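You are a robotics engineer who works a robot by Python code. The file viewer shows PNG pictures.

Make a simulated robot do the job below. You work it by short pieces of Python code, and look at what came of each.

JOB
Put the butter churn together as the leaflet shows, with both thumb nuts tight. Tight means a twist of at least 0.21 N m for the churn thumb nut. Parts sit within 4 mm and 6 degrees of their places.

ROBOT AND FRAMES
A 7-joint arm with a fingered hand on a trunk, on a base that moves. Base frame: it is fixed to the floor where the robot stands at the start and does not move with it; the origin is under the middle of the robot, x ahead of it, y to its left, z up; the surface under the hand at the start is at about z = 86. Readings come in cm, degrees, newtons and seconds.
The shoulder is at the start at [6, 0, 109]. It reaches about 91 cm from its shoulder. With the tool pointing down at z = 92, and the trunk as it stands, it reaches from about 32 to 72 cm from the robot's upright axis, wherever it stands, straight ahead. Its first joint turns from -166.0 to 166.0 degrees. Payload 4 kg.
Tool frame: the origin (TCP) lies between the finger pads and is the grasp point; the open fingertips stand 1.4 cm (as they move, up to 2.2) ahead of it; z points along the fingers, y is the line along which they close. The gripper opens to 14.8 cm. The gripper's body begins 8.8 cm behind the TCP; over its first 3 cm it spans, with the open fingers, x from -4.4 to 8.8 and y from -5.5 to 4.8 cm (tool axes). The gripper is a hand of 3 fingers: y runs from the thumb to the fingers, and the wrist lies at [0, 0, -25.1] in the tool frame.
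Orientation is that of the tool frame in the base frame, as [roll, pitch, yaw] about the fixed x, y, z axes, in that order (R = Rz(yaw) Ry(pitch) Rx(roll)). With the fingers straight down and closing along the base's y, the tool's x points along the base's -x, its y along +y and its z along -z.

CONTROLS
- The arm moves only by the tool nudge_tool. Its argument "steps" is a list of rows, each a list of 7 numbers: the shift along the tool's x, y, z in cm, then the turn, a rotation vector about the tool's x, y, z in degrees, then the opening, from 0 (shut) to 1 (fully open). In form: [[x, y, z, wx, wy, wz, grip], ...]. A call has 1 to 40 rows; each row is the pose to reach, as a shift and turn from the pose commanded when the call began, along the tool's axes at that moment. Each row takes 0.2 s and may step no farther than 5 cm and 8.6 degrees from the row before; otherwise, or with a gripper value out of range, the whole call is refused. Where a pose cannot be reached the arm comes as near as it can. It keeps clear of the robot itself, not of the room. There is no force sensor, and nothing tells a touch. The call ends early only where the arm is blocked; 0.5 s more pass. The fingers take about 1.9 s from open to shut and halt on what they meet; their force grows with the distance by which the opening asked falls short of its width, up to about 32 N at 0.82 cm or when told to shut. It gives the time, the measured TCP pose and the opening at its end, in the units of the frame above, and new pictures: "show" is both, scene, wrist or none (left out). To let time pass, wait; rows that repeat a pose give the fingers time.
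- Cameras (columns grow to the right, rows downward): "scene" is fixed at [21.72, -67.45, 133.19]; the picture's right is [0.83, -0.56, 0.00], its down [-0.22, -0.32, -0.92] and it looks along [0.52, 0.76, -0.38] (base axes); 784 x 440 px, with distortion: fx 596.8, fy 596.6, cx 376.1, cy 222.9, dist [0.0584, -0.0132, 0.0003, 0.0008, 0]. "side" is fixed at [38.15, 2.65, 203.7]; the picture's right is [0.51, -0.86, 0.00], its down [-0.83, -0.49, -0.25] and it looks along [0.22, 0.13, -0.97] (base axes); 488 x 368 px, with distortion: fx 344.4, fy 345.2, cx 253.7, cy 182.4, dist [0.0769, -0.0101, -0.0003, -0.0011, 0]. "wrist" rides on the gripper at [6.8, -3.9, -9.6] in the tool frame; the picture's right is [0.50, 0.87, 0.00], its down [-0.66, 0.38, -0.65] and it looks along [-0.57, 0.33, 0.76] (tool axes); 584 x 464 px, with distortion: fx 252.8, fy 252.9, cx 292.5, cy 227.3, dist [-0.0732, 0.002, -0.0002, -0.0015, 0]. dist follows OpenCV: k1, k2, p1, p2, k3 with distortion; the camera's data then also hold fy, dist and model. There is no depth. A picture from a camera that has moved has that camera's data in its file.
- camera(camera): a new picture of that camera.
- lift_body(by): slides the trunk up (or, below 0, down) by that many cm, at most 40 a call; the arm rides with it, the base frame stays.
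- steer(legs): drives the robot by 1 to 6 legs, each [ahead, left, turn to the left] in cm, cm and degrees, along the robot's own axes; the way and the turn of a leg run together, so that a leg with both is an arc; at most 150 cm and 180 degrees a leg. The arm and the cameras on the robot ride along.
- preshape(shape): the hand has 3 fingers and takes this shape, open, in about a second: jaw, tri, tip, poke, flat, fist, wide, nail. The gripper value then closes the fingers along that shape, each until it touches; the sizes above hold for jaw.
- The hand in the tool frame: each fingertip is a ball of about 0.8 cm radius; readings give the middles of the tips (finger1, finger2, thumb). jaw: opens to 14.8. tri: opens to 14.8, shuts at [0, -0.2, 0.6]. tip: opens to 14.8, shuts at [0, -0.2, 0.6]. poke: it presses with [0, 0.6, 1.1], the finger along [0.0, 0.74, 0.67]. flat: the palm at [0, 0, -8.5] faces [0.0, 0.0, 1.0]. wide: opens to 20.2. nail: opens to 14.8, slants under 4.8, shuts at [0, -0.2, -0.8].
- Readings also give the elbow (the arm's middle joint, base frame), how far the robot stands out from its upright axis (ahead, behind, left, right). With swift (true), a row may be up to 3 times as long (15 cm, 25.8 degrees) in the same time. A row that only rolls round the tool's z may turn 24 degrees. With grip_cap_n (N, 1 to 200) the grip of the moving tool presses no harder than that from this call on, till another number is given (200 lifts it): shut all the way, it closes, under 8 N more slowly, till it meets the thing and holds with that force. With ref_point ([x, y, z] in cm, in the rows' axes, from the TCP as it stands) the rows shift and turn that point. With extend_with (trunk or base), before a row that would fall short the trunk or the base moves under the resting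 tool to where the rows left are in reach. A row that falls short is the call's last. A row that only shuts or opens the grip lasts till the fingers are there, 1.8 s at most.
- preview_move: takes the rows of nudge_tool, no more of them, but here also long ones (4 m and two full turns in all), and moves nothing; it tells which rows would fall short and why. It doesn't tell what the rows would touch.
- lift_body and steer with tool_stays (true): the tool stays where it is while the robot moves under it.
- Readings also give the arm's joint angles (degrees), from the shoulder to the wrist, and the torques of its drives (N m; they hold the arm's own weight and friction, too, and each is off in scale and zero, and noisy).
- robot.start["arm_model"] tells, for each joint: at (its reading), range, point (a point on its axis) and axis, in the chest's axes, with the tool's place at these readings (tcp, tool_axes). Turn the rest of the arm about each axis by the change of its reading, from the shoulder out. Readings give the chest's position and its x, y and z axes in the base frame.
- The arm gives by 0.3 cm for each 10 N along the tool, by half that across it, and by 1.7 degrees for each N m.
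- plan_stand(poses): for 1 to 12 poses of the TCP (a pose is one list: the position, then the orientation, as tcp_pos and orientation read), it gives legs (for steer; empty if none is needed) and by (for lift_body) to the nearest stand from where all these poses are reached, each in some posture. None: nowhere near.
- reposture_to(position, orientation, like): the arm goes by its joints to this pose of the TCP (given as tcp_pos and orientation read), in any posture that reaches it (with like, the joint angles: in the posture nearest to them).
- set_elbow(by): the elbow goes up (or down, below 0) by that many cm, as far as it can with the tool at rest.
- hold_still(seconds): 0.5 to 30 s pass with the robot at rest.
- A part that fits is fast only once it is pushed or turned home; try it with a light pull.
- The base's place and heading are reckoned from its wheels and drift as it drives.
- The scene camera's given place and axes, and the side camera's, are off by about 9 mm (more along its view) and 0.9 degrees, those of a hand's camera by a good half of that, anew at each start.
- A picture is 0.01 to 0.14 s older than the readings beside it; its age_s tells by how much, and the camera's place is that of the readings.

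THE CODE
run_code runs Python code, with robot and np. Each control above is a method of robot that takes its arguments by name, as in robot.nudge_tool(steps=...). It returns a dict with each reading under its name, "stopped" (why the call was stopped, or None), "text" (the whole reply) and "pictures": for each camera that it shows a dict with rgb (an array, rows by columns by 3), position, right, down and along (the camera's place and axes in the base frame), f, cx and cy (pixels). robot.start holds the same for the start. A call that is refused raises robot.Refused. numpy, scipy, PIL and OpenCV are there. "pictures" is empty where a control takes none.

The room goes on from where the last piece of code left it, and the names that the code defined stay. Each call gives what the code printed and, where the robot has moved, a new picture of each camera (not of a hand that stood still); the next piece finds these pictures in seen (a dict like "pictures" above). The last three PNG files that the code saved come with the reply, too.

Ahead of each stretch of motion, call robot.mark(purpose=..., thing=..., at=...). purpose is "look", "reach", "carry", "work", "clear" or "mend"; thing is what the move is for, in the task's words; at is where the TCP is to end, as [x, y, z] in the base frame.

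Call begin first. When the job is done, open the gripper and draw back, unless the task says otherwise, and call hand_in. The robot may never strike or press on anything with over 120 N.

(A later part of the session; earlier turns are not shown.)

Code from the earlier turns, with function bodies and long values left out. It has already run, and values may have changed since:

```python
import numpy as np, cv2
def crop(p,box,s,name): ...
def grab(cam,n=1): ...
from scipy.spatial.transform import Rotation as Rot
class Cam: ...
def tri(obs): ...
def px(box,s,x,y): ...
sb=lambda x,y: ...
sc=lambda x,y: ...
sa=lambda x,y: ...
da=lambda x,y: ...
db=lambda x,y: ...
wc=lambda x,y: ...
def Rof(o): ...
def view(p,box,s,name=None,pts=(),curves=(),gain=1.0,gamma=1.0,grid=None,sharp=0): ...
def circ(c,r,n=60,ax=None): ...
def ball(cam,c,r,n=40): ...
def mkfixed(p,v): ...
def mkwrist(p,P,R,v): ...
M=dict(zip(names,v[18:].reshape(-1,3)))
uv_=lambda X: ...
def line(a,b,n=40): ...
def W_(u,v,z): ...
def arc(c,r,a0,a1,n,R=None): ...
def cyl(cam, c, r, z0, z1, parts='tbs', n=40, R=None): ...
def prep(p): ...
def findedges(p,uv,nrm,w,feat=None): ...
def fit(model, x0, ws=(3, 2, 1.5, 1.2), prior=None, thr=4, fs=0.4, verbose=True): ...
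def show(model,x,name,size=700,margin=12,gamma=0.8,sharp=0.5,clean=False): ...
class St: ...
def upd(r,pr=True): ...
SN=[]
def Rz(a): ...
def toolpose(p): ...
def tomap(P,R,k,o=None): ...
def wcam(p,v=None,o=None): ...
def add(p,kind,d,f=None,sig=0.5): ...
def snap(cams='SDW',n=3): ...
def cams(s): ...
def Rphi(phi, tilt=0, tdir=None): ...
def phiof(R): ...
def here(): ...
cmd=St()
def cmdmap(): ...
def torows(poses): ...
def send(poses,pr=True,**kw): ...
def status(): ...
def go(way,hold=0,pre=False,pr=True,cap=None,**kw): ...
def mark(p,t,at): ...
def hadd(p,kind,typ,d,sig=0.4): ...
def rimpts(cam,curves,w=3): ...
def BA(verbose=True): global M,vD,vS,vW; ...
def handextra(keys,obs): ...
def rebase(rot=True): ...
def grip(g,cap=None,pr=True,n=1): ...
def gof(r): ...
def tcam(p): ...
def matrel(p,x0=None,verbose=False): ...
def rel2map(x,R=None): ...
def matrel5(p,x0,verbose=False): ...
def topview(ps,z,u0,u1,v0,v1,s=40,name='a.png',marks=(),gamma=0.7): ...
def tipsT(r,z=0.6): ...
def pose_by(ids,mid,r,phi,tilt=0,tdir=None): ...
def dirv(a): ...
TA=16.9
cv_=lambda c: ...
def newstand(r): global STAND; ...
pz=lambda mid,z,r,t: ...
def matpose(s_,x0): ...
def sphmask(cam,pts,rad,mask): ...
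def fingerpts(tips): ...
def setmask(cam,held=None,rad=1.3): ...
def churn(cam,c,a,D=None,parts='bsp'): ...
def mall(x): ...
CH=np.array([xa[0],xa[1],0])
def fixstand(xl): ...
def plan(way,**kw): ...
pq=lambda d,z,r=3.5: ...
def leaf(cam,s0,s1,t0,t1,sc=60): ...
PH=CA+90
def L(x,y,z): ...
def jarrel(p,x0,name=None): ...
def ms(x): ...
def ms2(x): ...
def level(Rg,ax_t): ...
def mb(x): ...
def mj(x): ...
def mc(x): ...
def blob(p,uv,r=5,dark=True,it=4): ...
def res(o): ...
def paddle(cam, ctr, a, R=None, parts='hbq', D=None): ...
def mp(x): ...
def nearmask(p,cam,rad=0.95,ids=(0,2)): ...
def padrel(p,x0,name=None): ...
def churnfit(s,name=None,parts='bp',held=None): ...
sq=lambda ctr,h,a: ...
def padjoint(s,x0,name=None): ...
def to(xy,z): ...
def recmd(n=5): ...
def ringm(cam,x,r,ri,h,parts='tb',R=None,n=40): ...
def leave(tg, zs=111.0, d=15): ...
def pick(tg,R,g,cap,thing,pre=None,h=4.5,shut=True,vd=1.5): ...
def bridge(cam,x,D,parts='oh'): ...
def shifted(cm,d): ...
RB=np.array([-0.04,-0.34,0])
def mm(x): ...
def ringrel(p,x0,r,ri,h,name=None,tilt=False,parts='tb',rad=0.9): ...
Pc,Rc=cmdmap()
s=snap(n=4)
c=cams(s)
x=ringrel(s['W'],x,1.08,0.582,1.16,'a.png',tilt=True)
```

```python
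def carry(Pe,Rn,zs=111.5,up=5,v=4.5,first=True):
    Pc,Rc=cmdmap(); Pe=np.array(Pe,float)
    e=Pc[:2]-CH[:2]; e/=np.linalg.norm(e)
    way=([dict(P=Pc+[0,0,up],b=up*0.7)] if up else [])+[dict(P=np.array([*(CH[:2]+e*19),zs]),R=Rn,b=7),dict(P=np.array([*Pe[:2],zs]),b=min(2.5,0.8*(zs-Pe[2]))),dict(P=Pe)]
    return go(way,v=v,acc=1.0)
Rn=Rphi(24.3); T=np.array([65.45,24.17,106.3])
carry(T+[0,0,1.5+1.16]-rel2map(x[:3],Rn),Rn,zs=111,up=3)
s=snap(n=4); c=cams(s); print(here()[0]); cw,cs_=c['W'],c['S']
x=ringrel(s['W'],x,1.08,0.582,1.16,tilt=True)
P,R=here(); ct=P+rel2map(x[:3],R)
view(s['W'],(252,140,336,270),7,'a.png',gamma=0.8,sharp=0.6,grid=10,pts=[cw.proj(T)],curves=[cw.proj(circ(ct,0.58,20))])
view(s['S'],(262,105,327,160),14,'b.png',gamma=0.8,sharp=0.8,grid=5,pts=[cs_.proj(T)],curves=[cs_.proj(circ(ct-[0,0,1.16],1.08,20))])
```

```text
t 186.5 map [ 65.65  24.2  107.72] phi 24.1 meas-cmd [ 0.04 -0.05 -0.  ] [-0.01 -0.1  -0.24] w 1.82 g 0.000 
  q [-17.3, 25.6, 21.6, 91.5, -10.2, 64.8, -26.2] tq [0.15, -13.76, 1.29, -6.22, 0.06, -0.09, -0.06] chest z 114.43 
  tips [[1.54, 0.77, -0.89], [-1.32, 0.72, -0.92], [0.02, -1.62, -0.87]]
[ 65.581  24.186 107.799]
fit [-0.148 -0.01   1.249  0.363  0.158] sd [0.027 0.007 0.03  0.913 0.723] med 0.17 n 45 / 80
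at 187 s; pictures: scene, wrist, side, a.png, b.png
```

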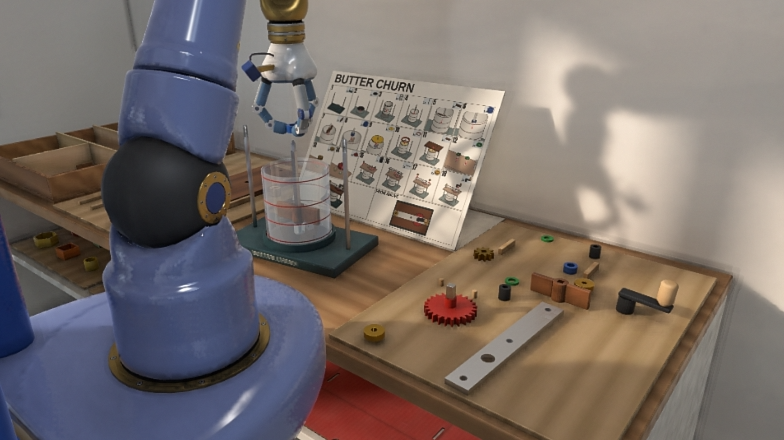

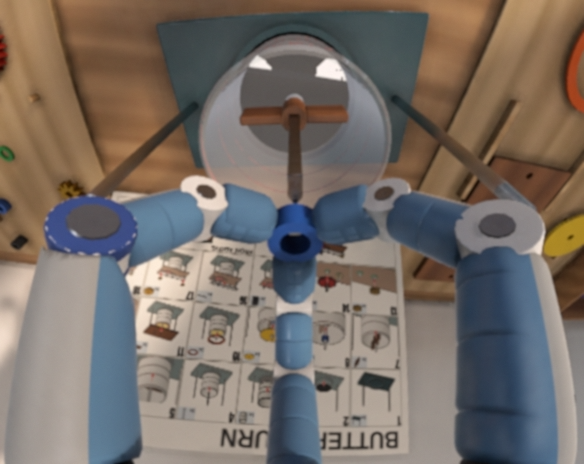

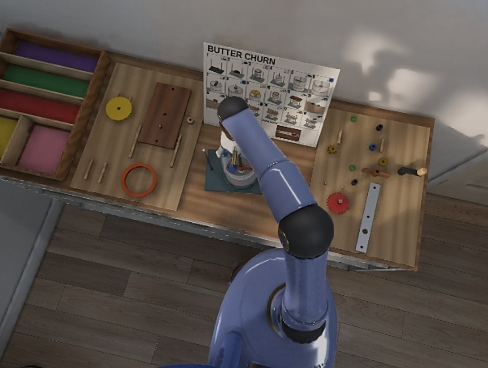

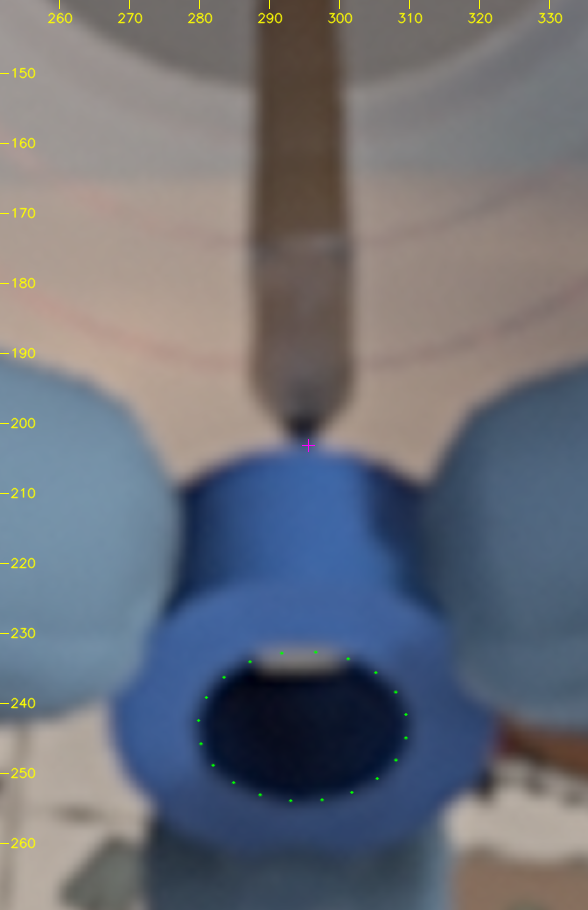

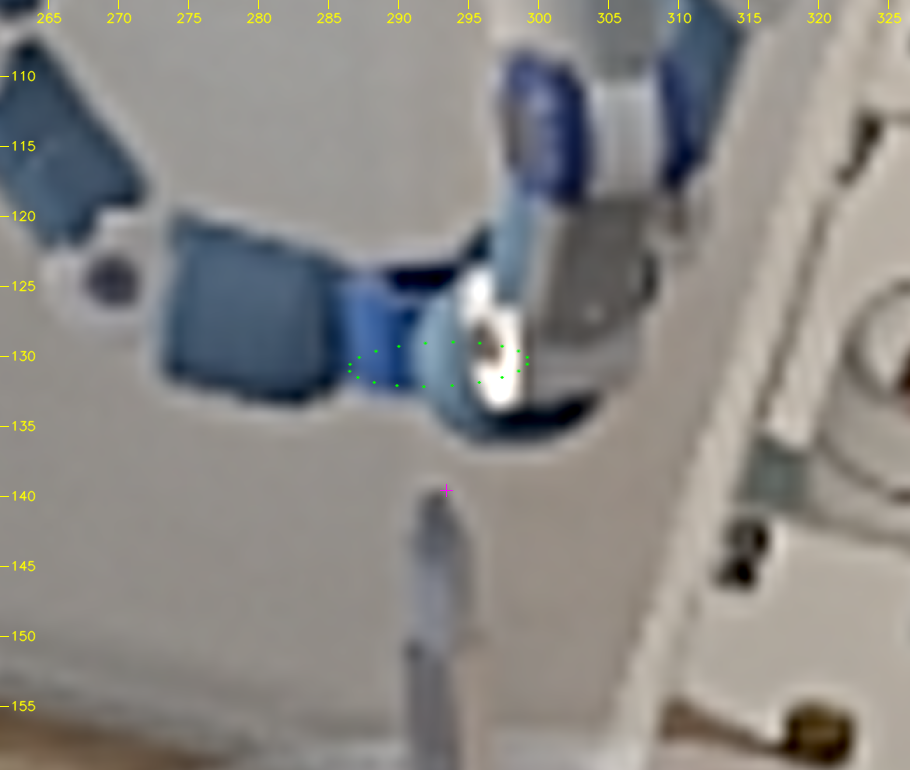

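```python
view(s['W'],(278,160,312,206),20,'a.png',gamma=0.9,gain=1.3,sharp=1.0,grid=5,curves=[cw.proj(sq([*ct[:2],104.38],0.36,PH)),(cw.proj(circ([*ct[:2],105.6],0.35,20)),1),(cw.proj(circ([*ct[:2],106.3],0.12,10)),2)])
print(ct, cw.onz((294.7,200.3),106.3), cw.onz((294.8,173.3),104.38)+0.36*dirv(PH))
```

```text
[ 65.448  24.118 109.048] [ 65.317  24.065 106.3  ] [ 65.303  24.084 104.38 ]
at 187 s; pictures: a.png
```

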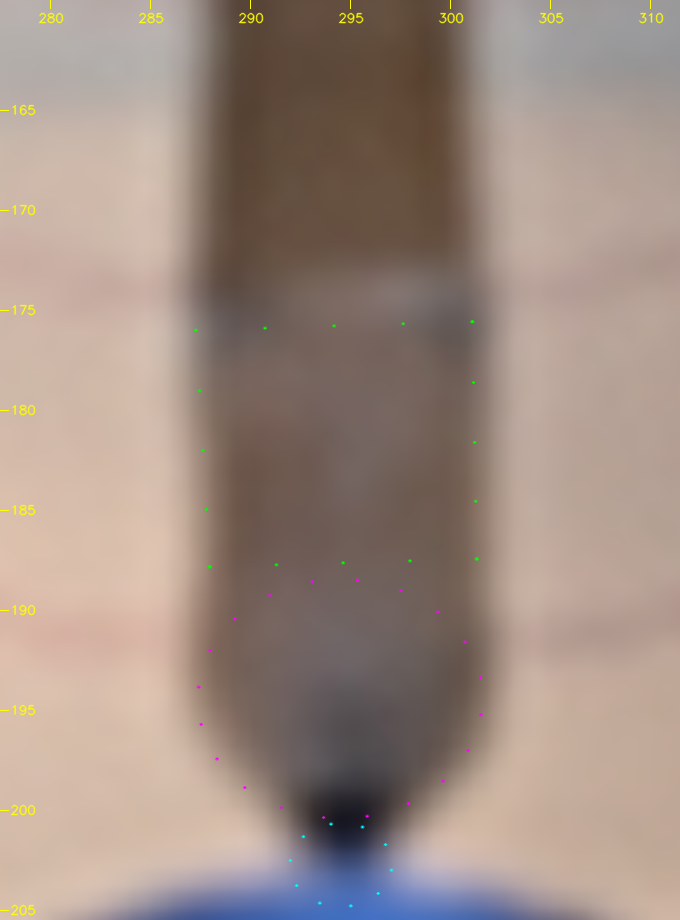

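```python
Pc,Rc=cmdmap(); d=np.array([-0.15,-0.05,0])
go([dict(P=Pc+d+[0,0,-1.0],b=0.3),dict(P=Pc+d+[0,0,103.6-P[2]],v=0.7)],v=0.9,acc=0.5)
s=snap(n=3); c=cams(s); cw,cs_=c['W'],c['S']
view(s['W'],(242,140,346,290),6,'a.png',gamma=0.8,sharp=0.6,grid=10)
```

```text
t 188.1 map [ 65.4   24.31 103.57] phi 24.1 meas-cmd [-0.06  0.11  0.05] [ 0.1  -0.01 -0.24] w 1.85 g 0.000 
  q [-17.9, 28.2, 20.9, 95.3, -11.5, 58.6, -25.1] tq [-0.24, -13.99, 1.49, -5.96, -0.01, -0.09, -0.03] chest z 114.43 
  tips [[1.54, 0.77, -0.89], [-1.32, 0.72, -0.92], [0.01, -1.82, -0.91]]
at 188 s; pictures: scene, wrist, side, a.png
```

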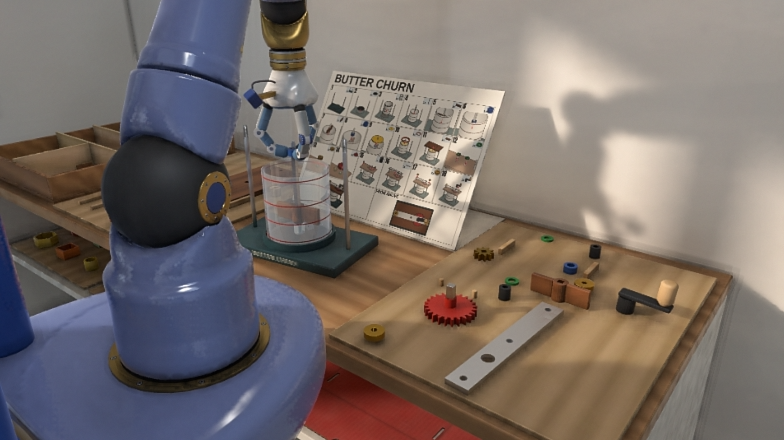

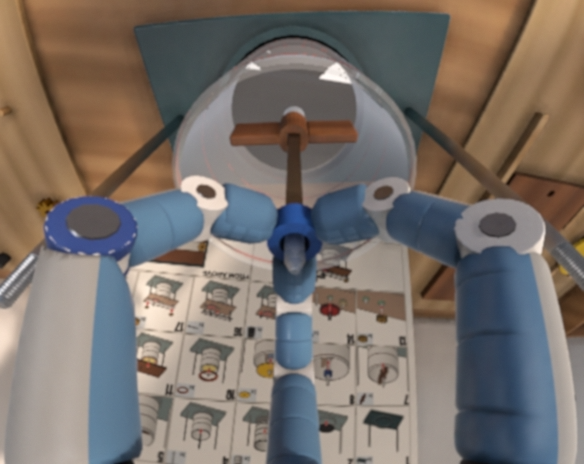

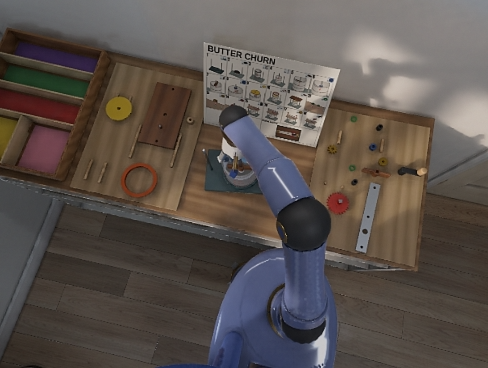

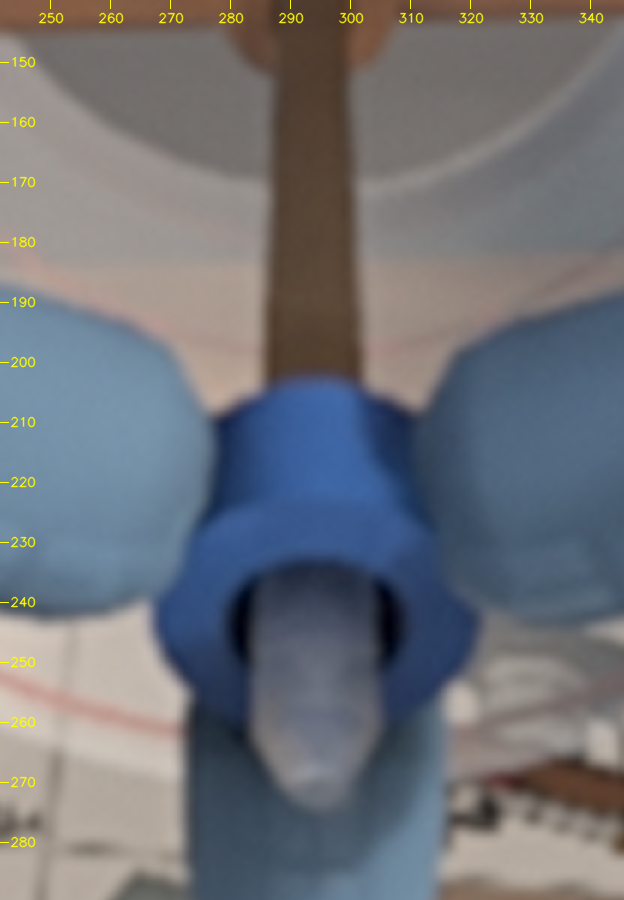

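```python
Pc,Rc=cmdmap(); Pl=Pc+[0,0,100.3-Pc[2]]
go([dict(P=Pl)],v=1.5,acc=0.6,pr=False)
mark('clear','blue spacer',L(0,0,110.5))
send([(Pl,Rc,gof(2.25))]*2,pr=False)
go([dict(P=Pl+[0,0,9.7])],v=3,acc=0.9)
s=snap(n=5); c=cams(s); print(here()[0]); cw,cs_,cd=c['W'],c['S'],c['D']
view(s['W'],(222,50,362,220),5,'a.png',gamma=0.8,sharp=0.6,grid=20)
view(s['S'],(255,125,335,250),7,'b.png',gamma=0.9,sharp=0.8,grid=10)
xp=fit(lambda x:[(cm,k) for cm in (cs_,cd) for k in paddle(cm,[x[0],x[1],89.78],x[2])],[*M['padB'][:2],-73],ws=(2.5,2,1.5,1.2))
show(lambda x:[(cm,k) for cm in (cs_,cd) for k in paddle(cm,[x[0],x[1],89.78],x[2])],xp,'c.png',600)
```

```text
t 192.5 map [ 65.57  24.18 110.03] phi 24.1 meas-cmd [ 0.11 -0.02  0.03] [-0.12 -0.19 -0.25] w 2.9 g 0.196 
  q [-17.2, 24.0, 21.8, 89.7, -9.5, 68.1, -26.8] tq [-0.42, -12.55, 1.26, -6.81, -0.03, 0.04, -0.01] chest z 114.43 
  tips [[1.94, 1.16, -0.8], [-1.97, 1.09, -0.76], [0.01, -2.18, -0.82]]
[ 65.374  24.209 109.986]
fit [ 88.067 -16.221 -75.782] sd [0.017 0.022 0.393] med 0.2 n 150 / 192
at 193 s; pictures: scene, wrist, side, a.png, b.png, c.png
```

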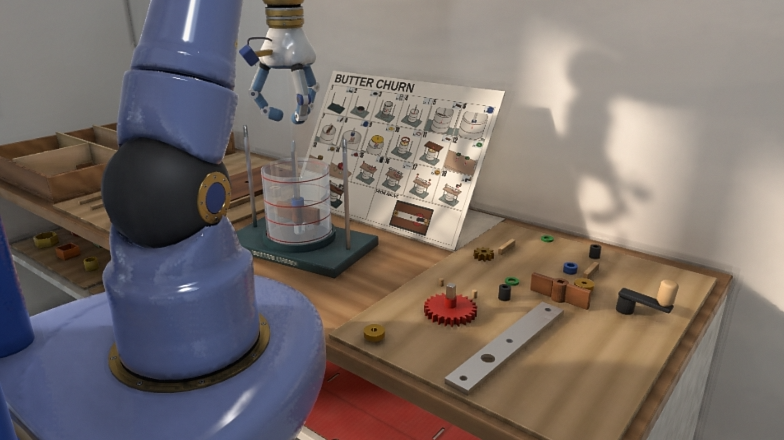

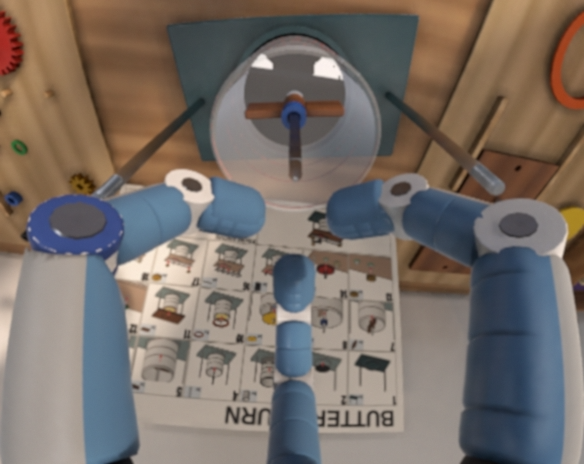

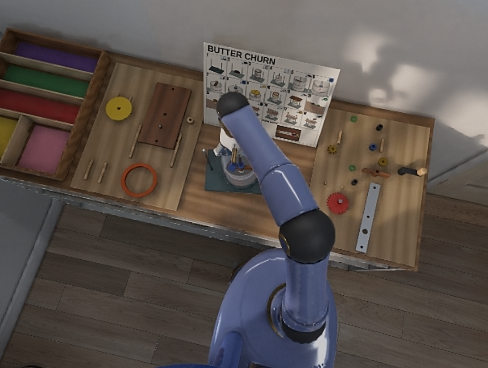

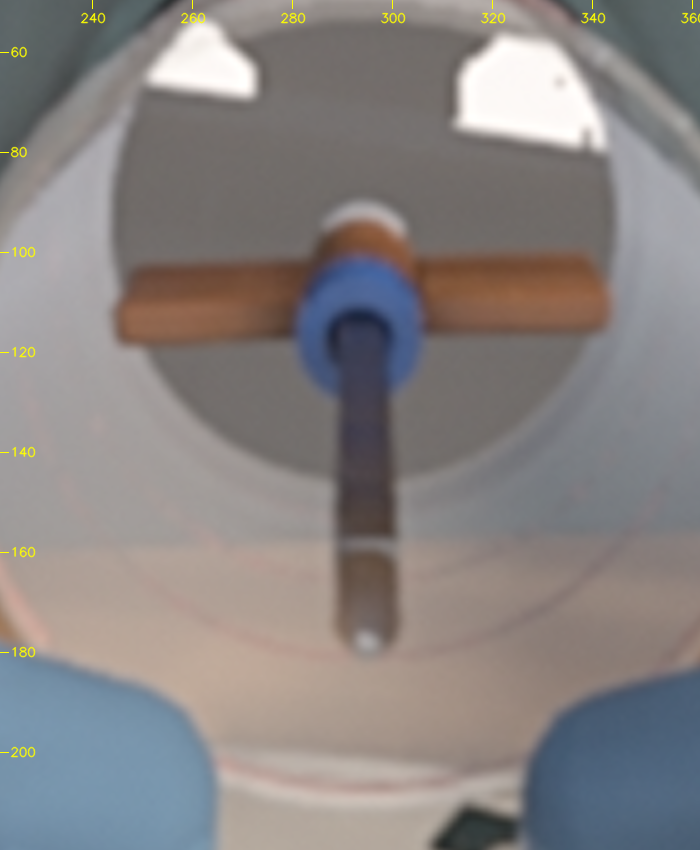

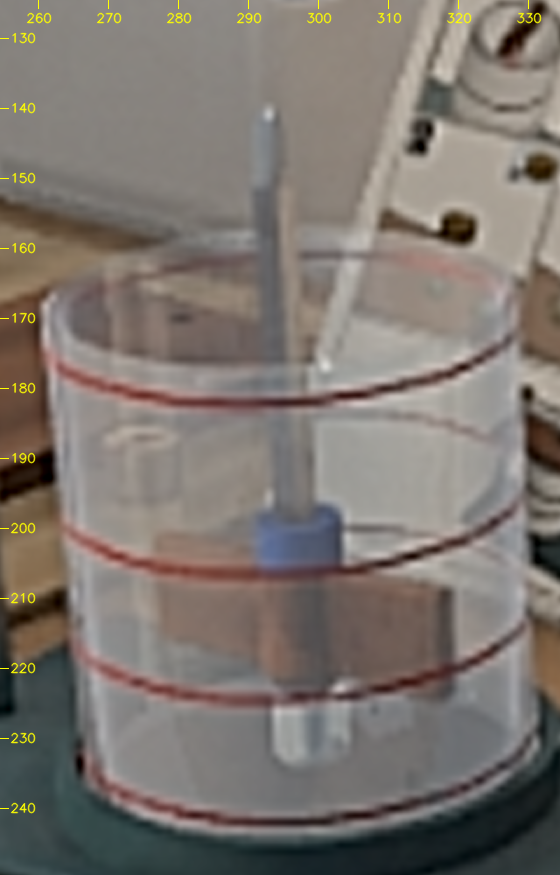

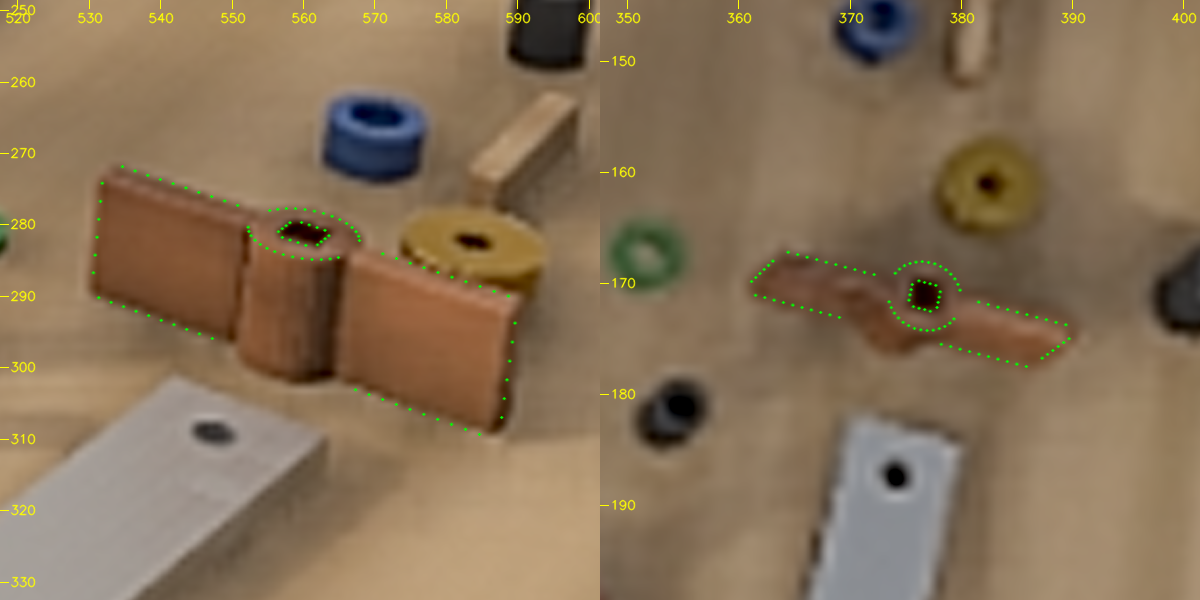

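```python
tg=np.array([xp[0],xp[1],88.2])+RB
pick(tg,Rphi(xp[2]+90+60),gof(3.1),8,'second paddle',h=5.5)
s=snap(n=4); c=cams(s); print(here()[0]); cw=c['W']
x0=padrel(s['W'],[-0.15,0.25,1.55,30,0,0],'a.png')
```

```text
t 198.0 map [ 88.1  -16.62  88.28] phi 74.3 meas-cmd [ 0.08 -0.06  0.08] [0.   0.14 0.04] w 1.92 g 0.000 
  q [32.2, 50.7, 16.8, 85.3, -17.9, 46.8, -126.5] tq [-0.36, -17.03, 1.72, -5.45, -0.07, -0.09, -0.01] chest z 114.43 
  tips [[1.69, 1.02, -0.74], [-1.47, 0.75, -0.8], [0.02, -1.77, -0.8]]
[ 87.804 -16.693  88.215]
fit [-0.118  0.149  1.549 30.661  3.36  -1.463] sd [0.038 0.008 0.036 0.224 0.361 0.396] med 0.43 n 93 / 138
at 198 s; pictures: scene, wrist, side, a.png
```

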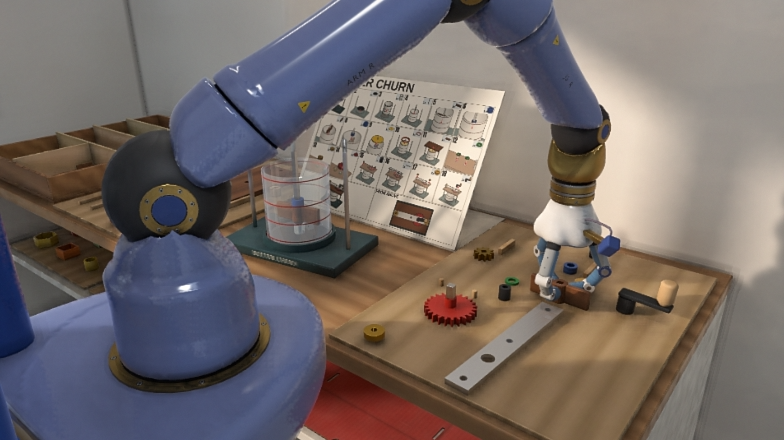

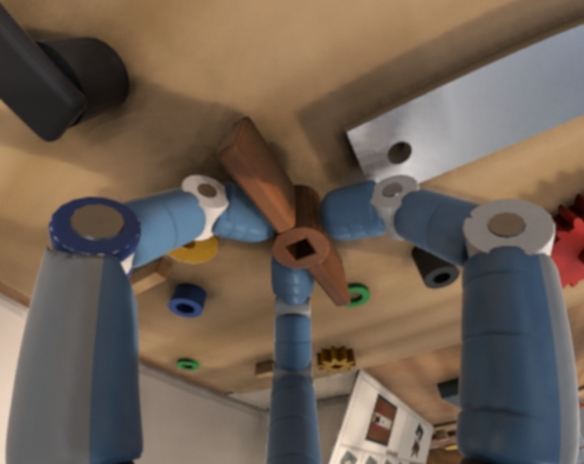

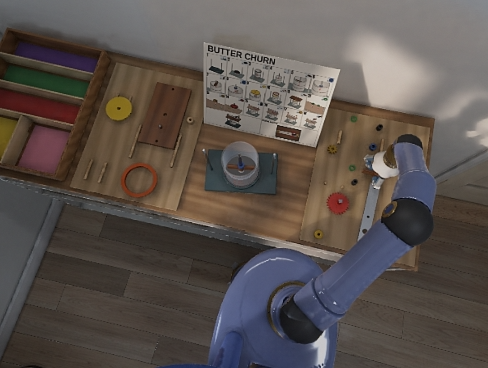

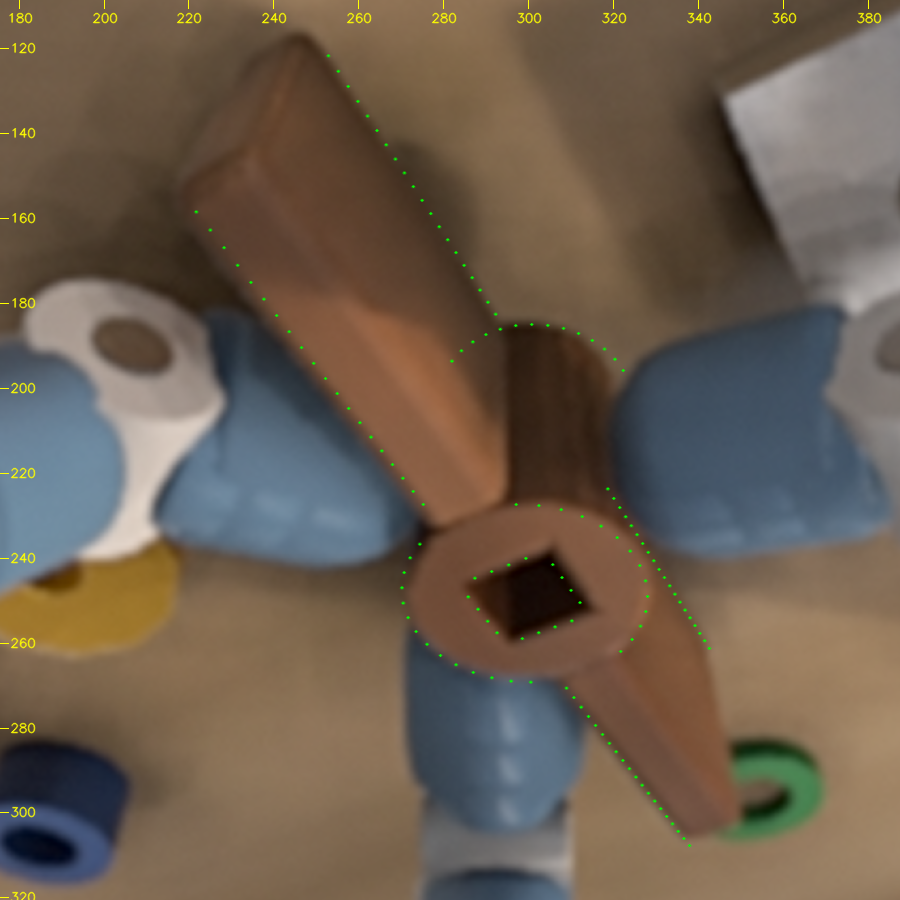

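```python
Rn=Rphi(PH-x0[3]); T=np.array([65.31,24.07,106.3])
mark('carry','second paddle',L(0,0,101))
carry(T+[0,0,1.6+3.0]-rel2map(x0[:3],Rn),Rn,zs=112,up=6)
s=snap(n=5); c=cams(s); print(here()[0]); cw,cs_=c['W'],c['S']
x1=padrel(s['W'],x0); P,R=here(); xl=churnfit(s)
xq,cb=padjoint(s,[*(P+rel2map(x1[:3],R)),phiof(R)+x1[3],0,0],'a.png'); print(cb,T-cb)
view(s['W'],(262,80,336,220),6,'b.png',gamma=0.8,sharp=0.6,grid=10,pts=[cw.proj(T)],curves=[cw.proj(sq([*T[:2],104.38],0.36,PH))])
```

```text
t 202.6 map [ 65.38  23.77 109.35] phi -4.1 meas-cmd [-0.04 -0.15 -0.  ] [-0.06 -0.08 -0.16] w 1.75 g 0.000 
  q [-20.3, 23.6, 17.2, 90.7, -7.3, 67.0, -0.4] tq [-0.02, -13.34, 1.02, -6.39, 0.05, -0.09, -0.06] chest z 114.43 
  tips [[1.68, 0.92, -0.96], [-1.33, 0.68, -0.98], [-0.04, -1.6, -0.83]]
[ 65.297  23.826 109.333]
fit [ 0.161  0.09   1.412 29.782  5.167  4.103] sd [0.043 0.008 0.04  0.333 0.44  0.427] med 0.28 n 81 / 138
fit [ 65.217  23.983 -63.354] sd [0.007 0.011 0.056] med 0.18 n 122 / 192
fit [ 65.168  23.968 111.026  25.573   0.74    1.793] sd [0.013 0.006 0.011 0.113 0.35  0.194] med 0.14 n 120 / 256
[ 65.074  24.007 108.028] [ 0.236  0.063 -1.728]
at 203 s; pictures: scene, wrist, side, a.png, b.png
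```

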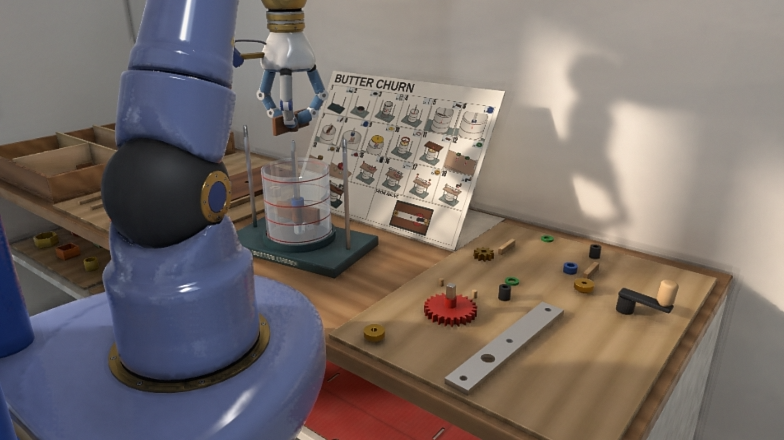

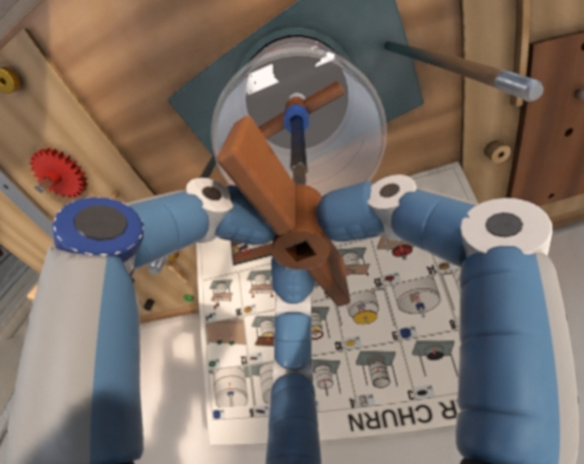

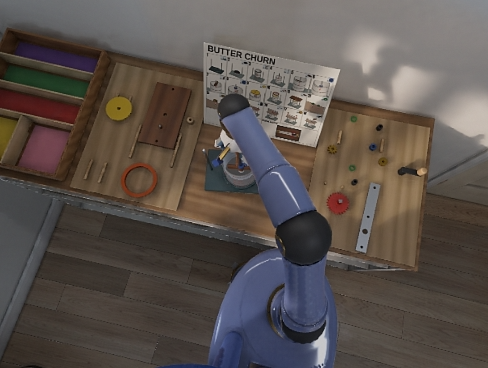

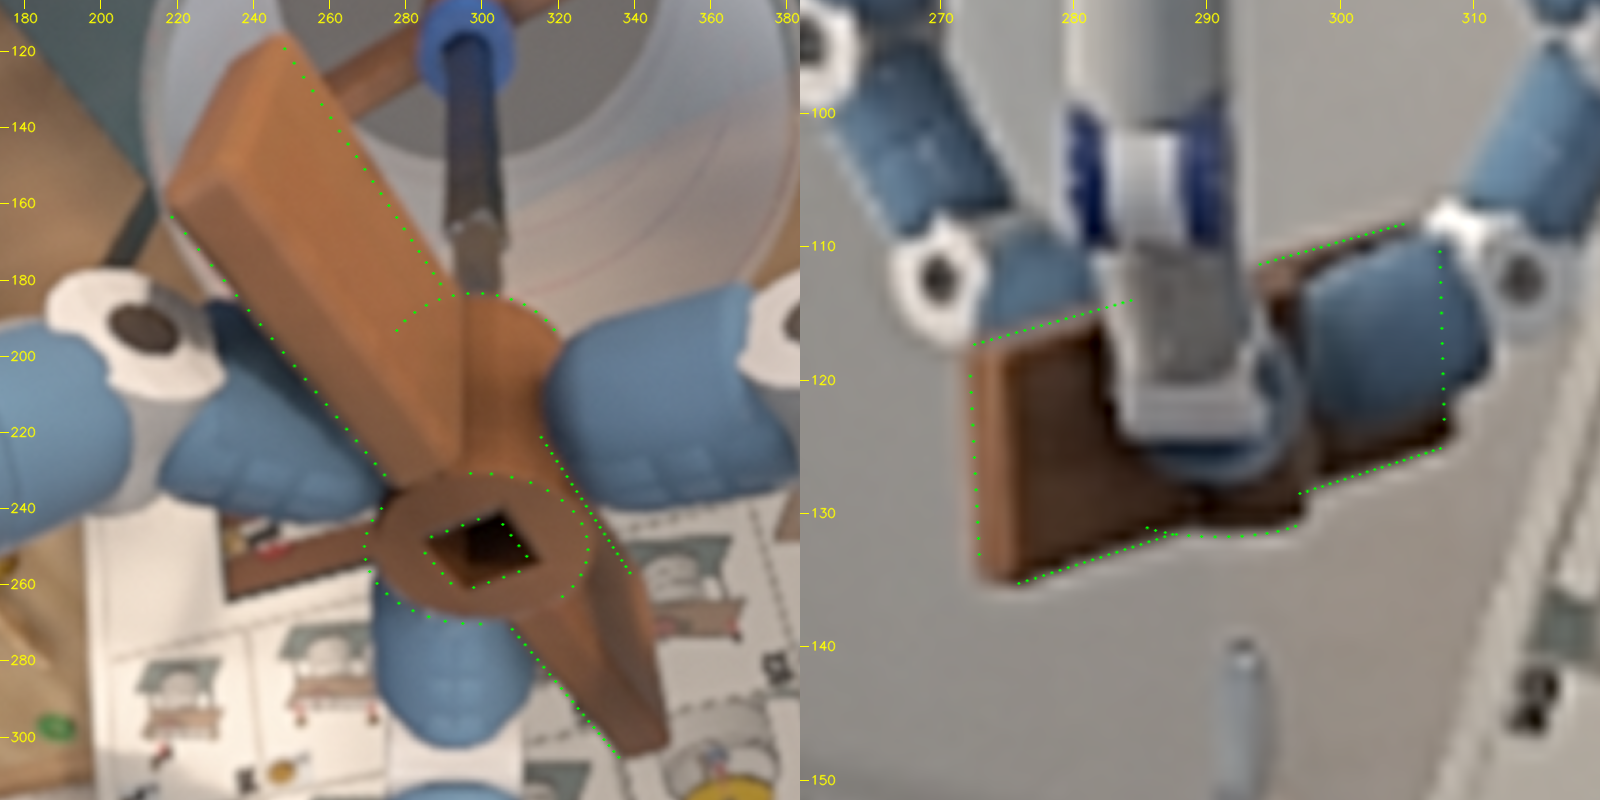

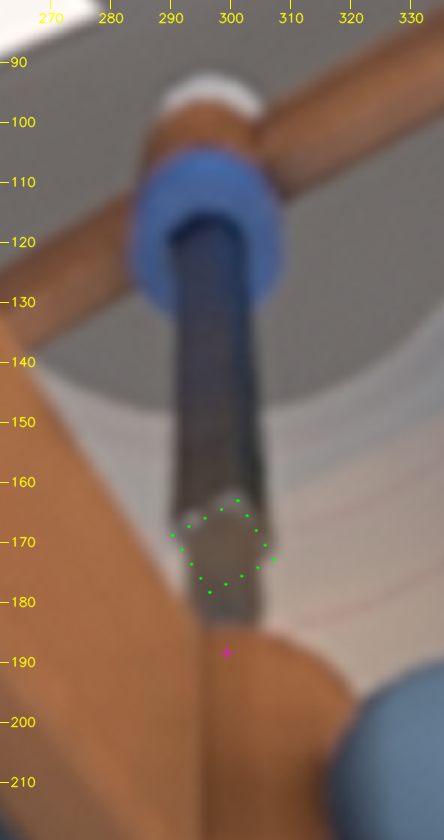

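```python
def movept(pt,newpt,rv):
    # commanded pose that takes the held point pt (as measured now) to newpt, turned by rv (deg, map axes)
    Pc,Rc=cmdmap(); P=here()[0]; Q=Rot.from_rotvec(np.radians(rv)).as_matrix()
    return dict(P=np.array(newpt,float)-Q@(np.array(pt)-P)+(Pc-P),R=Q@Rc)
rv=[-0.6,-1.5,0.8]; Tt=[65.25,24.04]
way=[{**movept(cb,[*Tt,106.9],rv),'b':0.3},{**movept(cb,[*Tt,103.3],rv),'v':0.65}]
go(way,v=0.8,acc=0.4)
s=snap(n=3); c=cams(s); print(here()[0]); cw=c['W']
view(s['W'],(222,90,362,290),4.5,'a.png',gamma=0.8,sharp=0.6,grid=20)
```

```text
t 204.6 map [ 65.41  23.96 104.61] phi -3.1 meas-cmd [-0.15 -0.01 -0.02] [0.1  0.03 0.04] w 1.75 g 0.000 
  q [-21.5, 26.3, 16.4, 95.4, -10.0, 59.2, 1.0] tq [-0.23, -13.59, 1.02, -6.06, -0.01, -0.08, -0.01] chest z 114.43 
  tips [[1.68, 0.92, -0.96], [-1.33, 0.68, -0.98], [-0.04, -1.6, -0.83]]
[ 65.46  23.93 104.61]
at 205 s; pictures: scene, wrist, side, a.png
```

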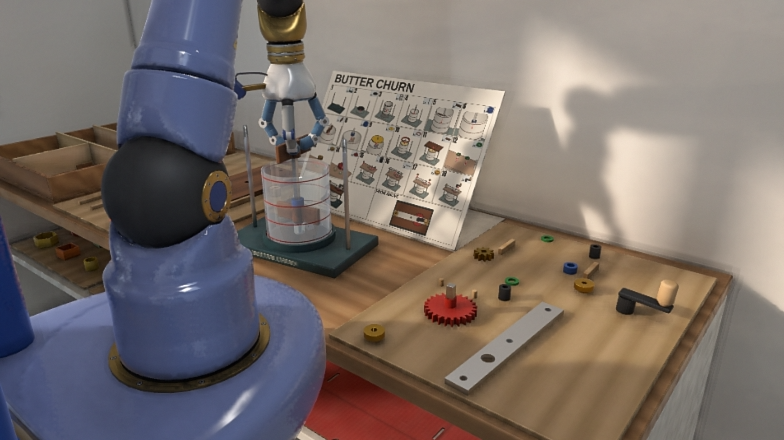

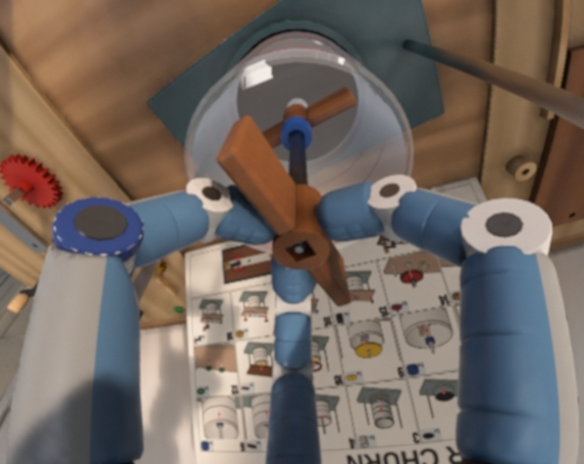

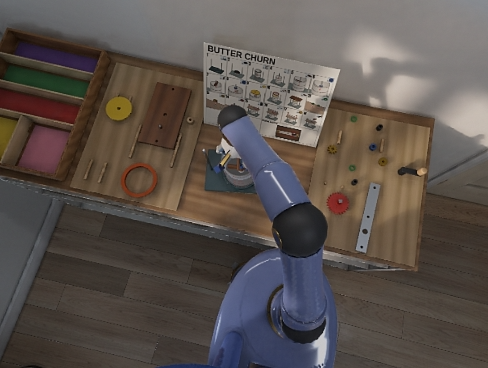

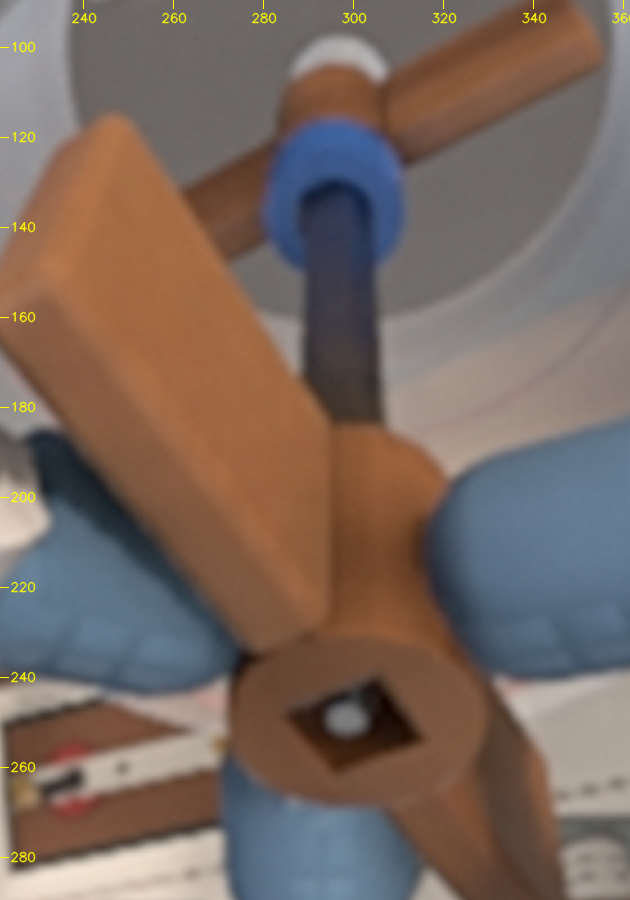

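```python
Pc,Rc=cmdmap(); Pl=Pc+[0,0,100.7-Pc[2]]
go([dict(P=Pl)],v=1.5,acc=0.6,pr=False)
mark('clear','second paddle',L(0,0,110))
send([(Pl,Rc,gof(2.4))]*2,pr=False)
go([dict(P=Pl+[0,0,9.3])],v=3,acc=0.9)
s=snap(n=5); c=cams(s); print(here()[0]); cw,cs_,cd=c['W'],c['S'],c['D']
view(s['W'],(222,50,362,220),5,'a.png',gamma=0.8,sharp=0.6,grid=20)
view(s['S'],(255,125,335,250),7,'b.png',gamma=0.9,sharp=0.8,grid=10)
view(s['S'],(535,230,625,300),12,'c.png',gamma=0.8,sharp=0.8,grid=10)
```

```text
t 209.0 map [ 65.58  23.84 110.09] phi -3.1 meas-cmd [ 0.02 -0.13  0.09] [0.1  0.03 0.04] w 3.21 g 0.216 
  q [-21.1, 22.9, 16.9, 90.3, -8.6, 67.5, -0.3] tq [-0.28, -12.41, 0.93, -6.71, 0.0, -0.01, -0.02] chest z 114.43 
  tips [[2.08, 1.15, -0.79], [-2.12, 1.17, -0.88], [-0.01, -2.44, -0.8]]
[ 65.47   24.013 110.129]
at 209 s; pictures: scene, wrist, side, a.png, b.png, c.png
```

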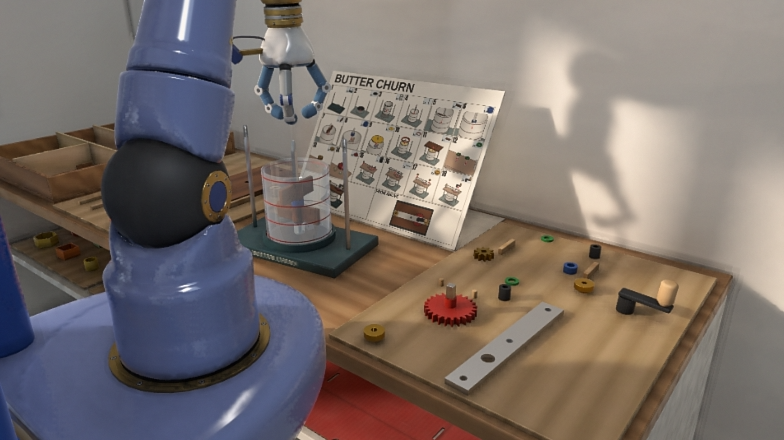

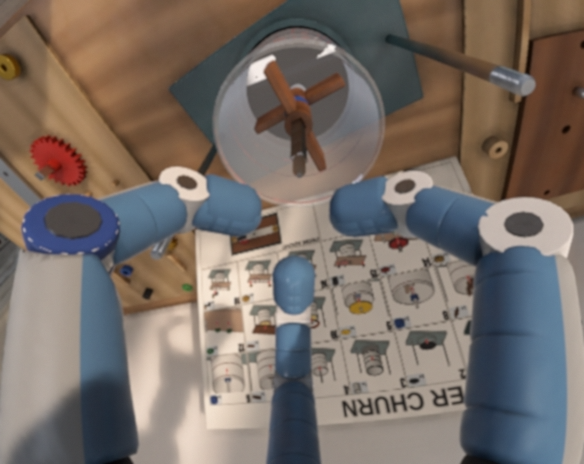

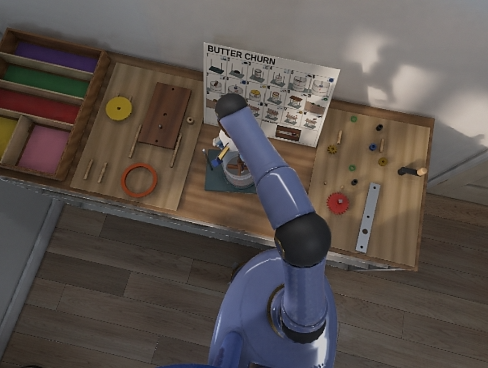

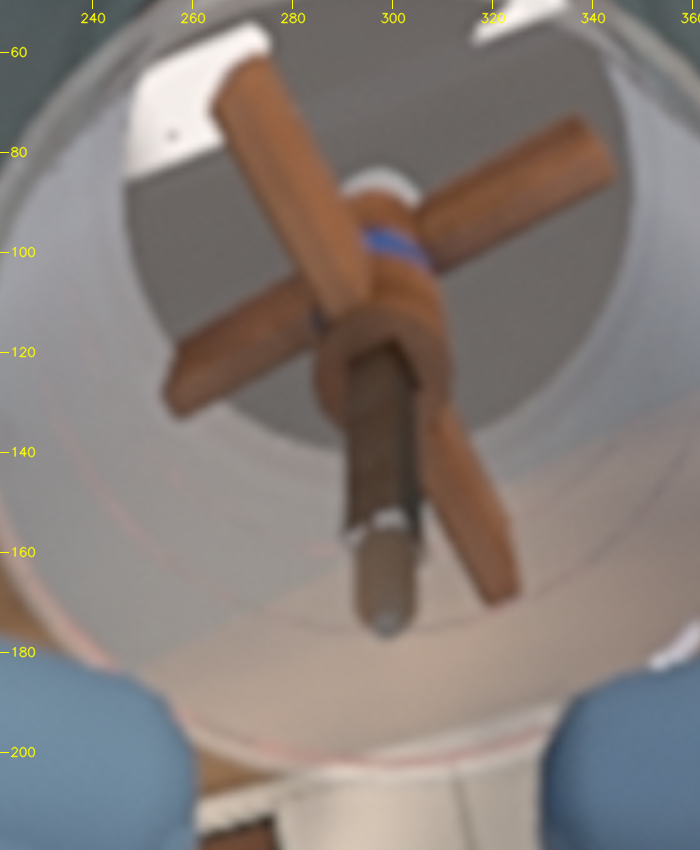

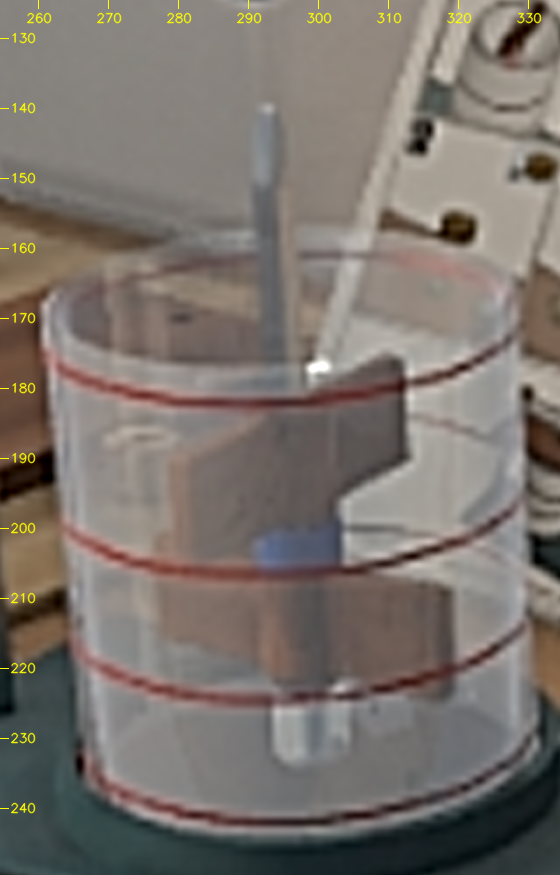

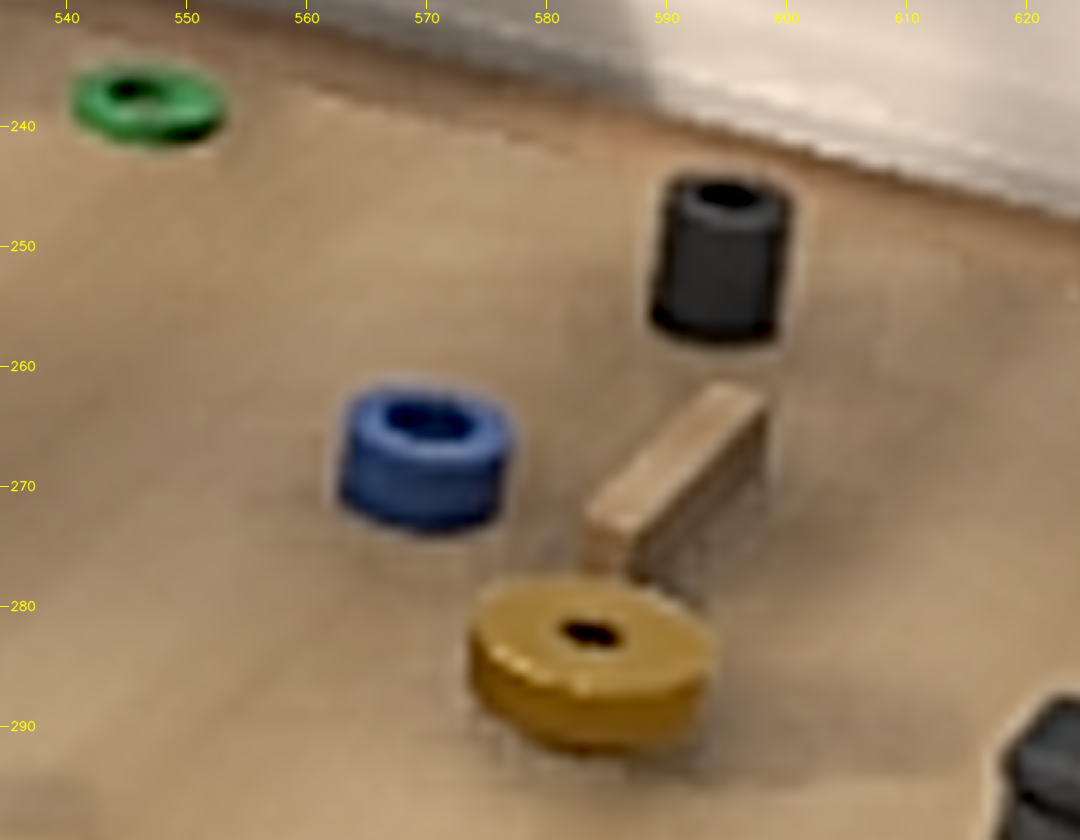

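```python
def boxm(cam,c_,a,hl,hw,z0,z1,n=10,parts='tb'):
    Q=Rz(a); c_=np.array([c_[0],c_[1],0]); Lp=lambda x,y,z:c_+Q@np.array([x,y,z]); d=(cam.pos-c_)@Q; o=[]
    for (x0,y0,x1,y1,vis) in [(-hl,-hw,hl,-hw,d[1]<-hw),(hl,-hw,hl,hw,d[0]>hl),(hl,hw,-hl,hw,d[1]>hw),(-hl,hw,-hl,-hw,d[0]<-hl)]:
        m=n if y0==y1 else max(5,int(n*hw/hl))
        o.append(line(Lp(x0,y0,z1),Lp(x1,y1,z1),m)[1:-1])
        if vis and 'b' in parts: o.append(line(Lp(x0,y0,z0),Lp(x1,y1,z0),m)[1:-1])
    return [(cam,k) for k in o]
for k in 'SD': s[k].pop('mask',None)
ZB=86.83
W1=[o_ for o_ in SN if abs(o_['W']['clock']-152.7)<0.1][0]['W']; W1.pop('mask',None); Wa=shifted(wcam(W1),[-0.05,0.384,-0.1]); setmask(Wa,rad=1.1)
st0=cs_.onz((590.5,267.5),87.8); print(st0,uv_(st0))
def mm(x): 
    o=[]
    for cm in (cs_,cd,Wa): o+=boxm(cm,x[:2],x[2],x[3],x[4],ZB,x[5],14)+ringm(cm,[x[6],x[7],88.0],1.08,0.58,1.17,'Tb')+ringm(cm,[x[8],x[9],x[10]],x[11],x[12],x[10]-ZB,'Tb')
    return o
x=fit(mm,[st0[0],st0[1],TA,2.5,0.35,87.8,*M['blueB'][:2],*M['nutB'],1.5,0.35],ws=(2.5,2,1.5,1.2)); show(mm,x,'a.png',650)
print('stick',uv_(np.r_[x[:2],0]),'blue',uv_(np.r_[x[6:8],0]),'nut',uv_(np.r_[x[8:10],0]))
M['stick1']=x[:6].copy(); M['blueB']=np.r_[x[6:8],88.0]; M['nutB']=x[8:11].copy()
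```

```text
[ 98.696 -13.606  87.8  ] (90.5, -41.7)
Traceback (most recent call last):
  File "code118", line 16, in <module>
    x=fit(mm,[st0[0],st0[1],TA,2.5,0.35,87.8,*M['blueB'][:2],*M['nutB'],1.5,0.35],ws=(2.5,2,1.5,1.2)); show(mm,x,'a.png',650)
  File "code10", line 54, in fit
    s=least_squares(r,x,loss='cauchy',f_scale=fs*max(1,w/1.5)); x=s.x
  File "code10", line 51, in r
    o=[((it[0].proj(it[1])-e)*n).sum(1)*wt for it,(e,n,wt) in zip(model(x),E)]
         ~~~~~~~~~~~~~~~~~^~
ValueError: operands could not be broadcast together with shapes (5,2) (3,2)
at 209 s; pictures: none, as the robot has not moved
```

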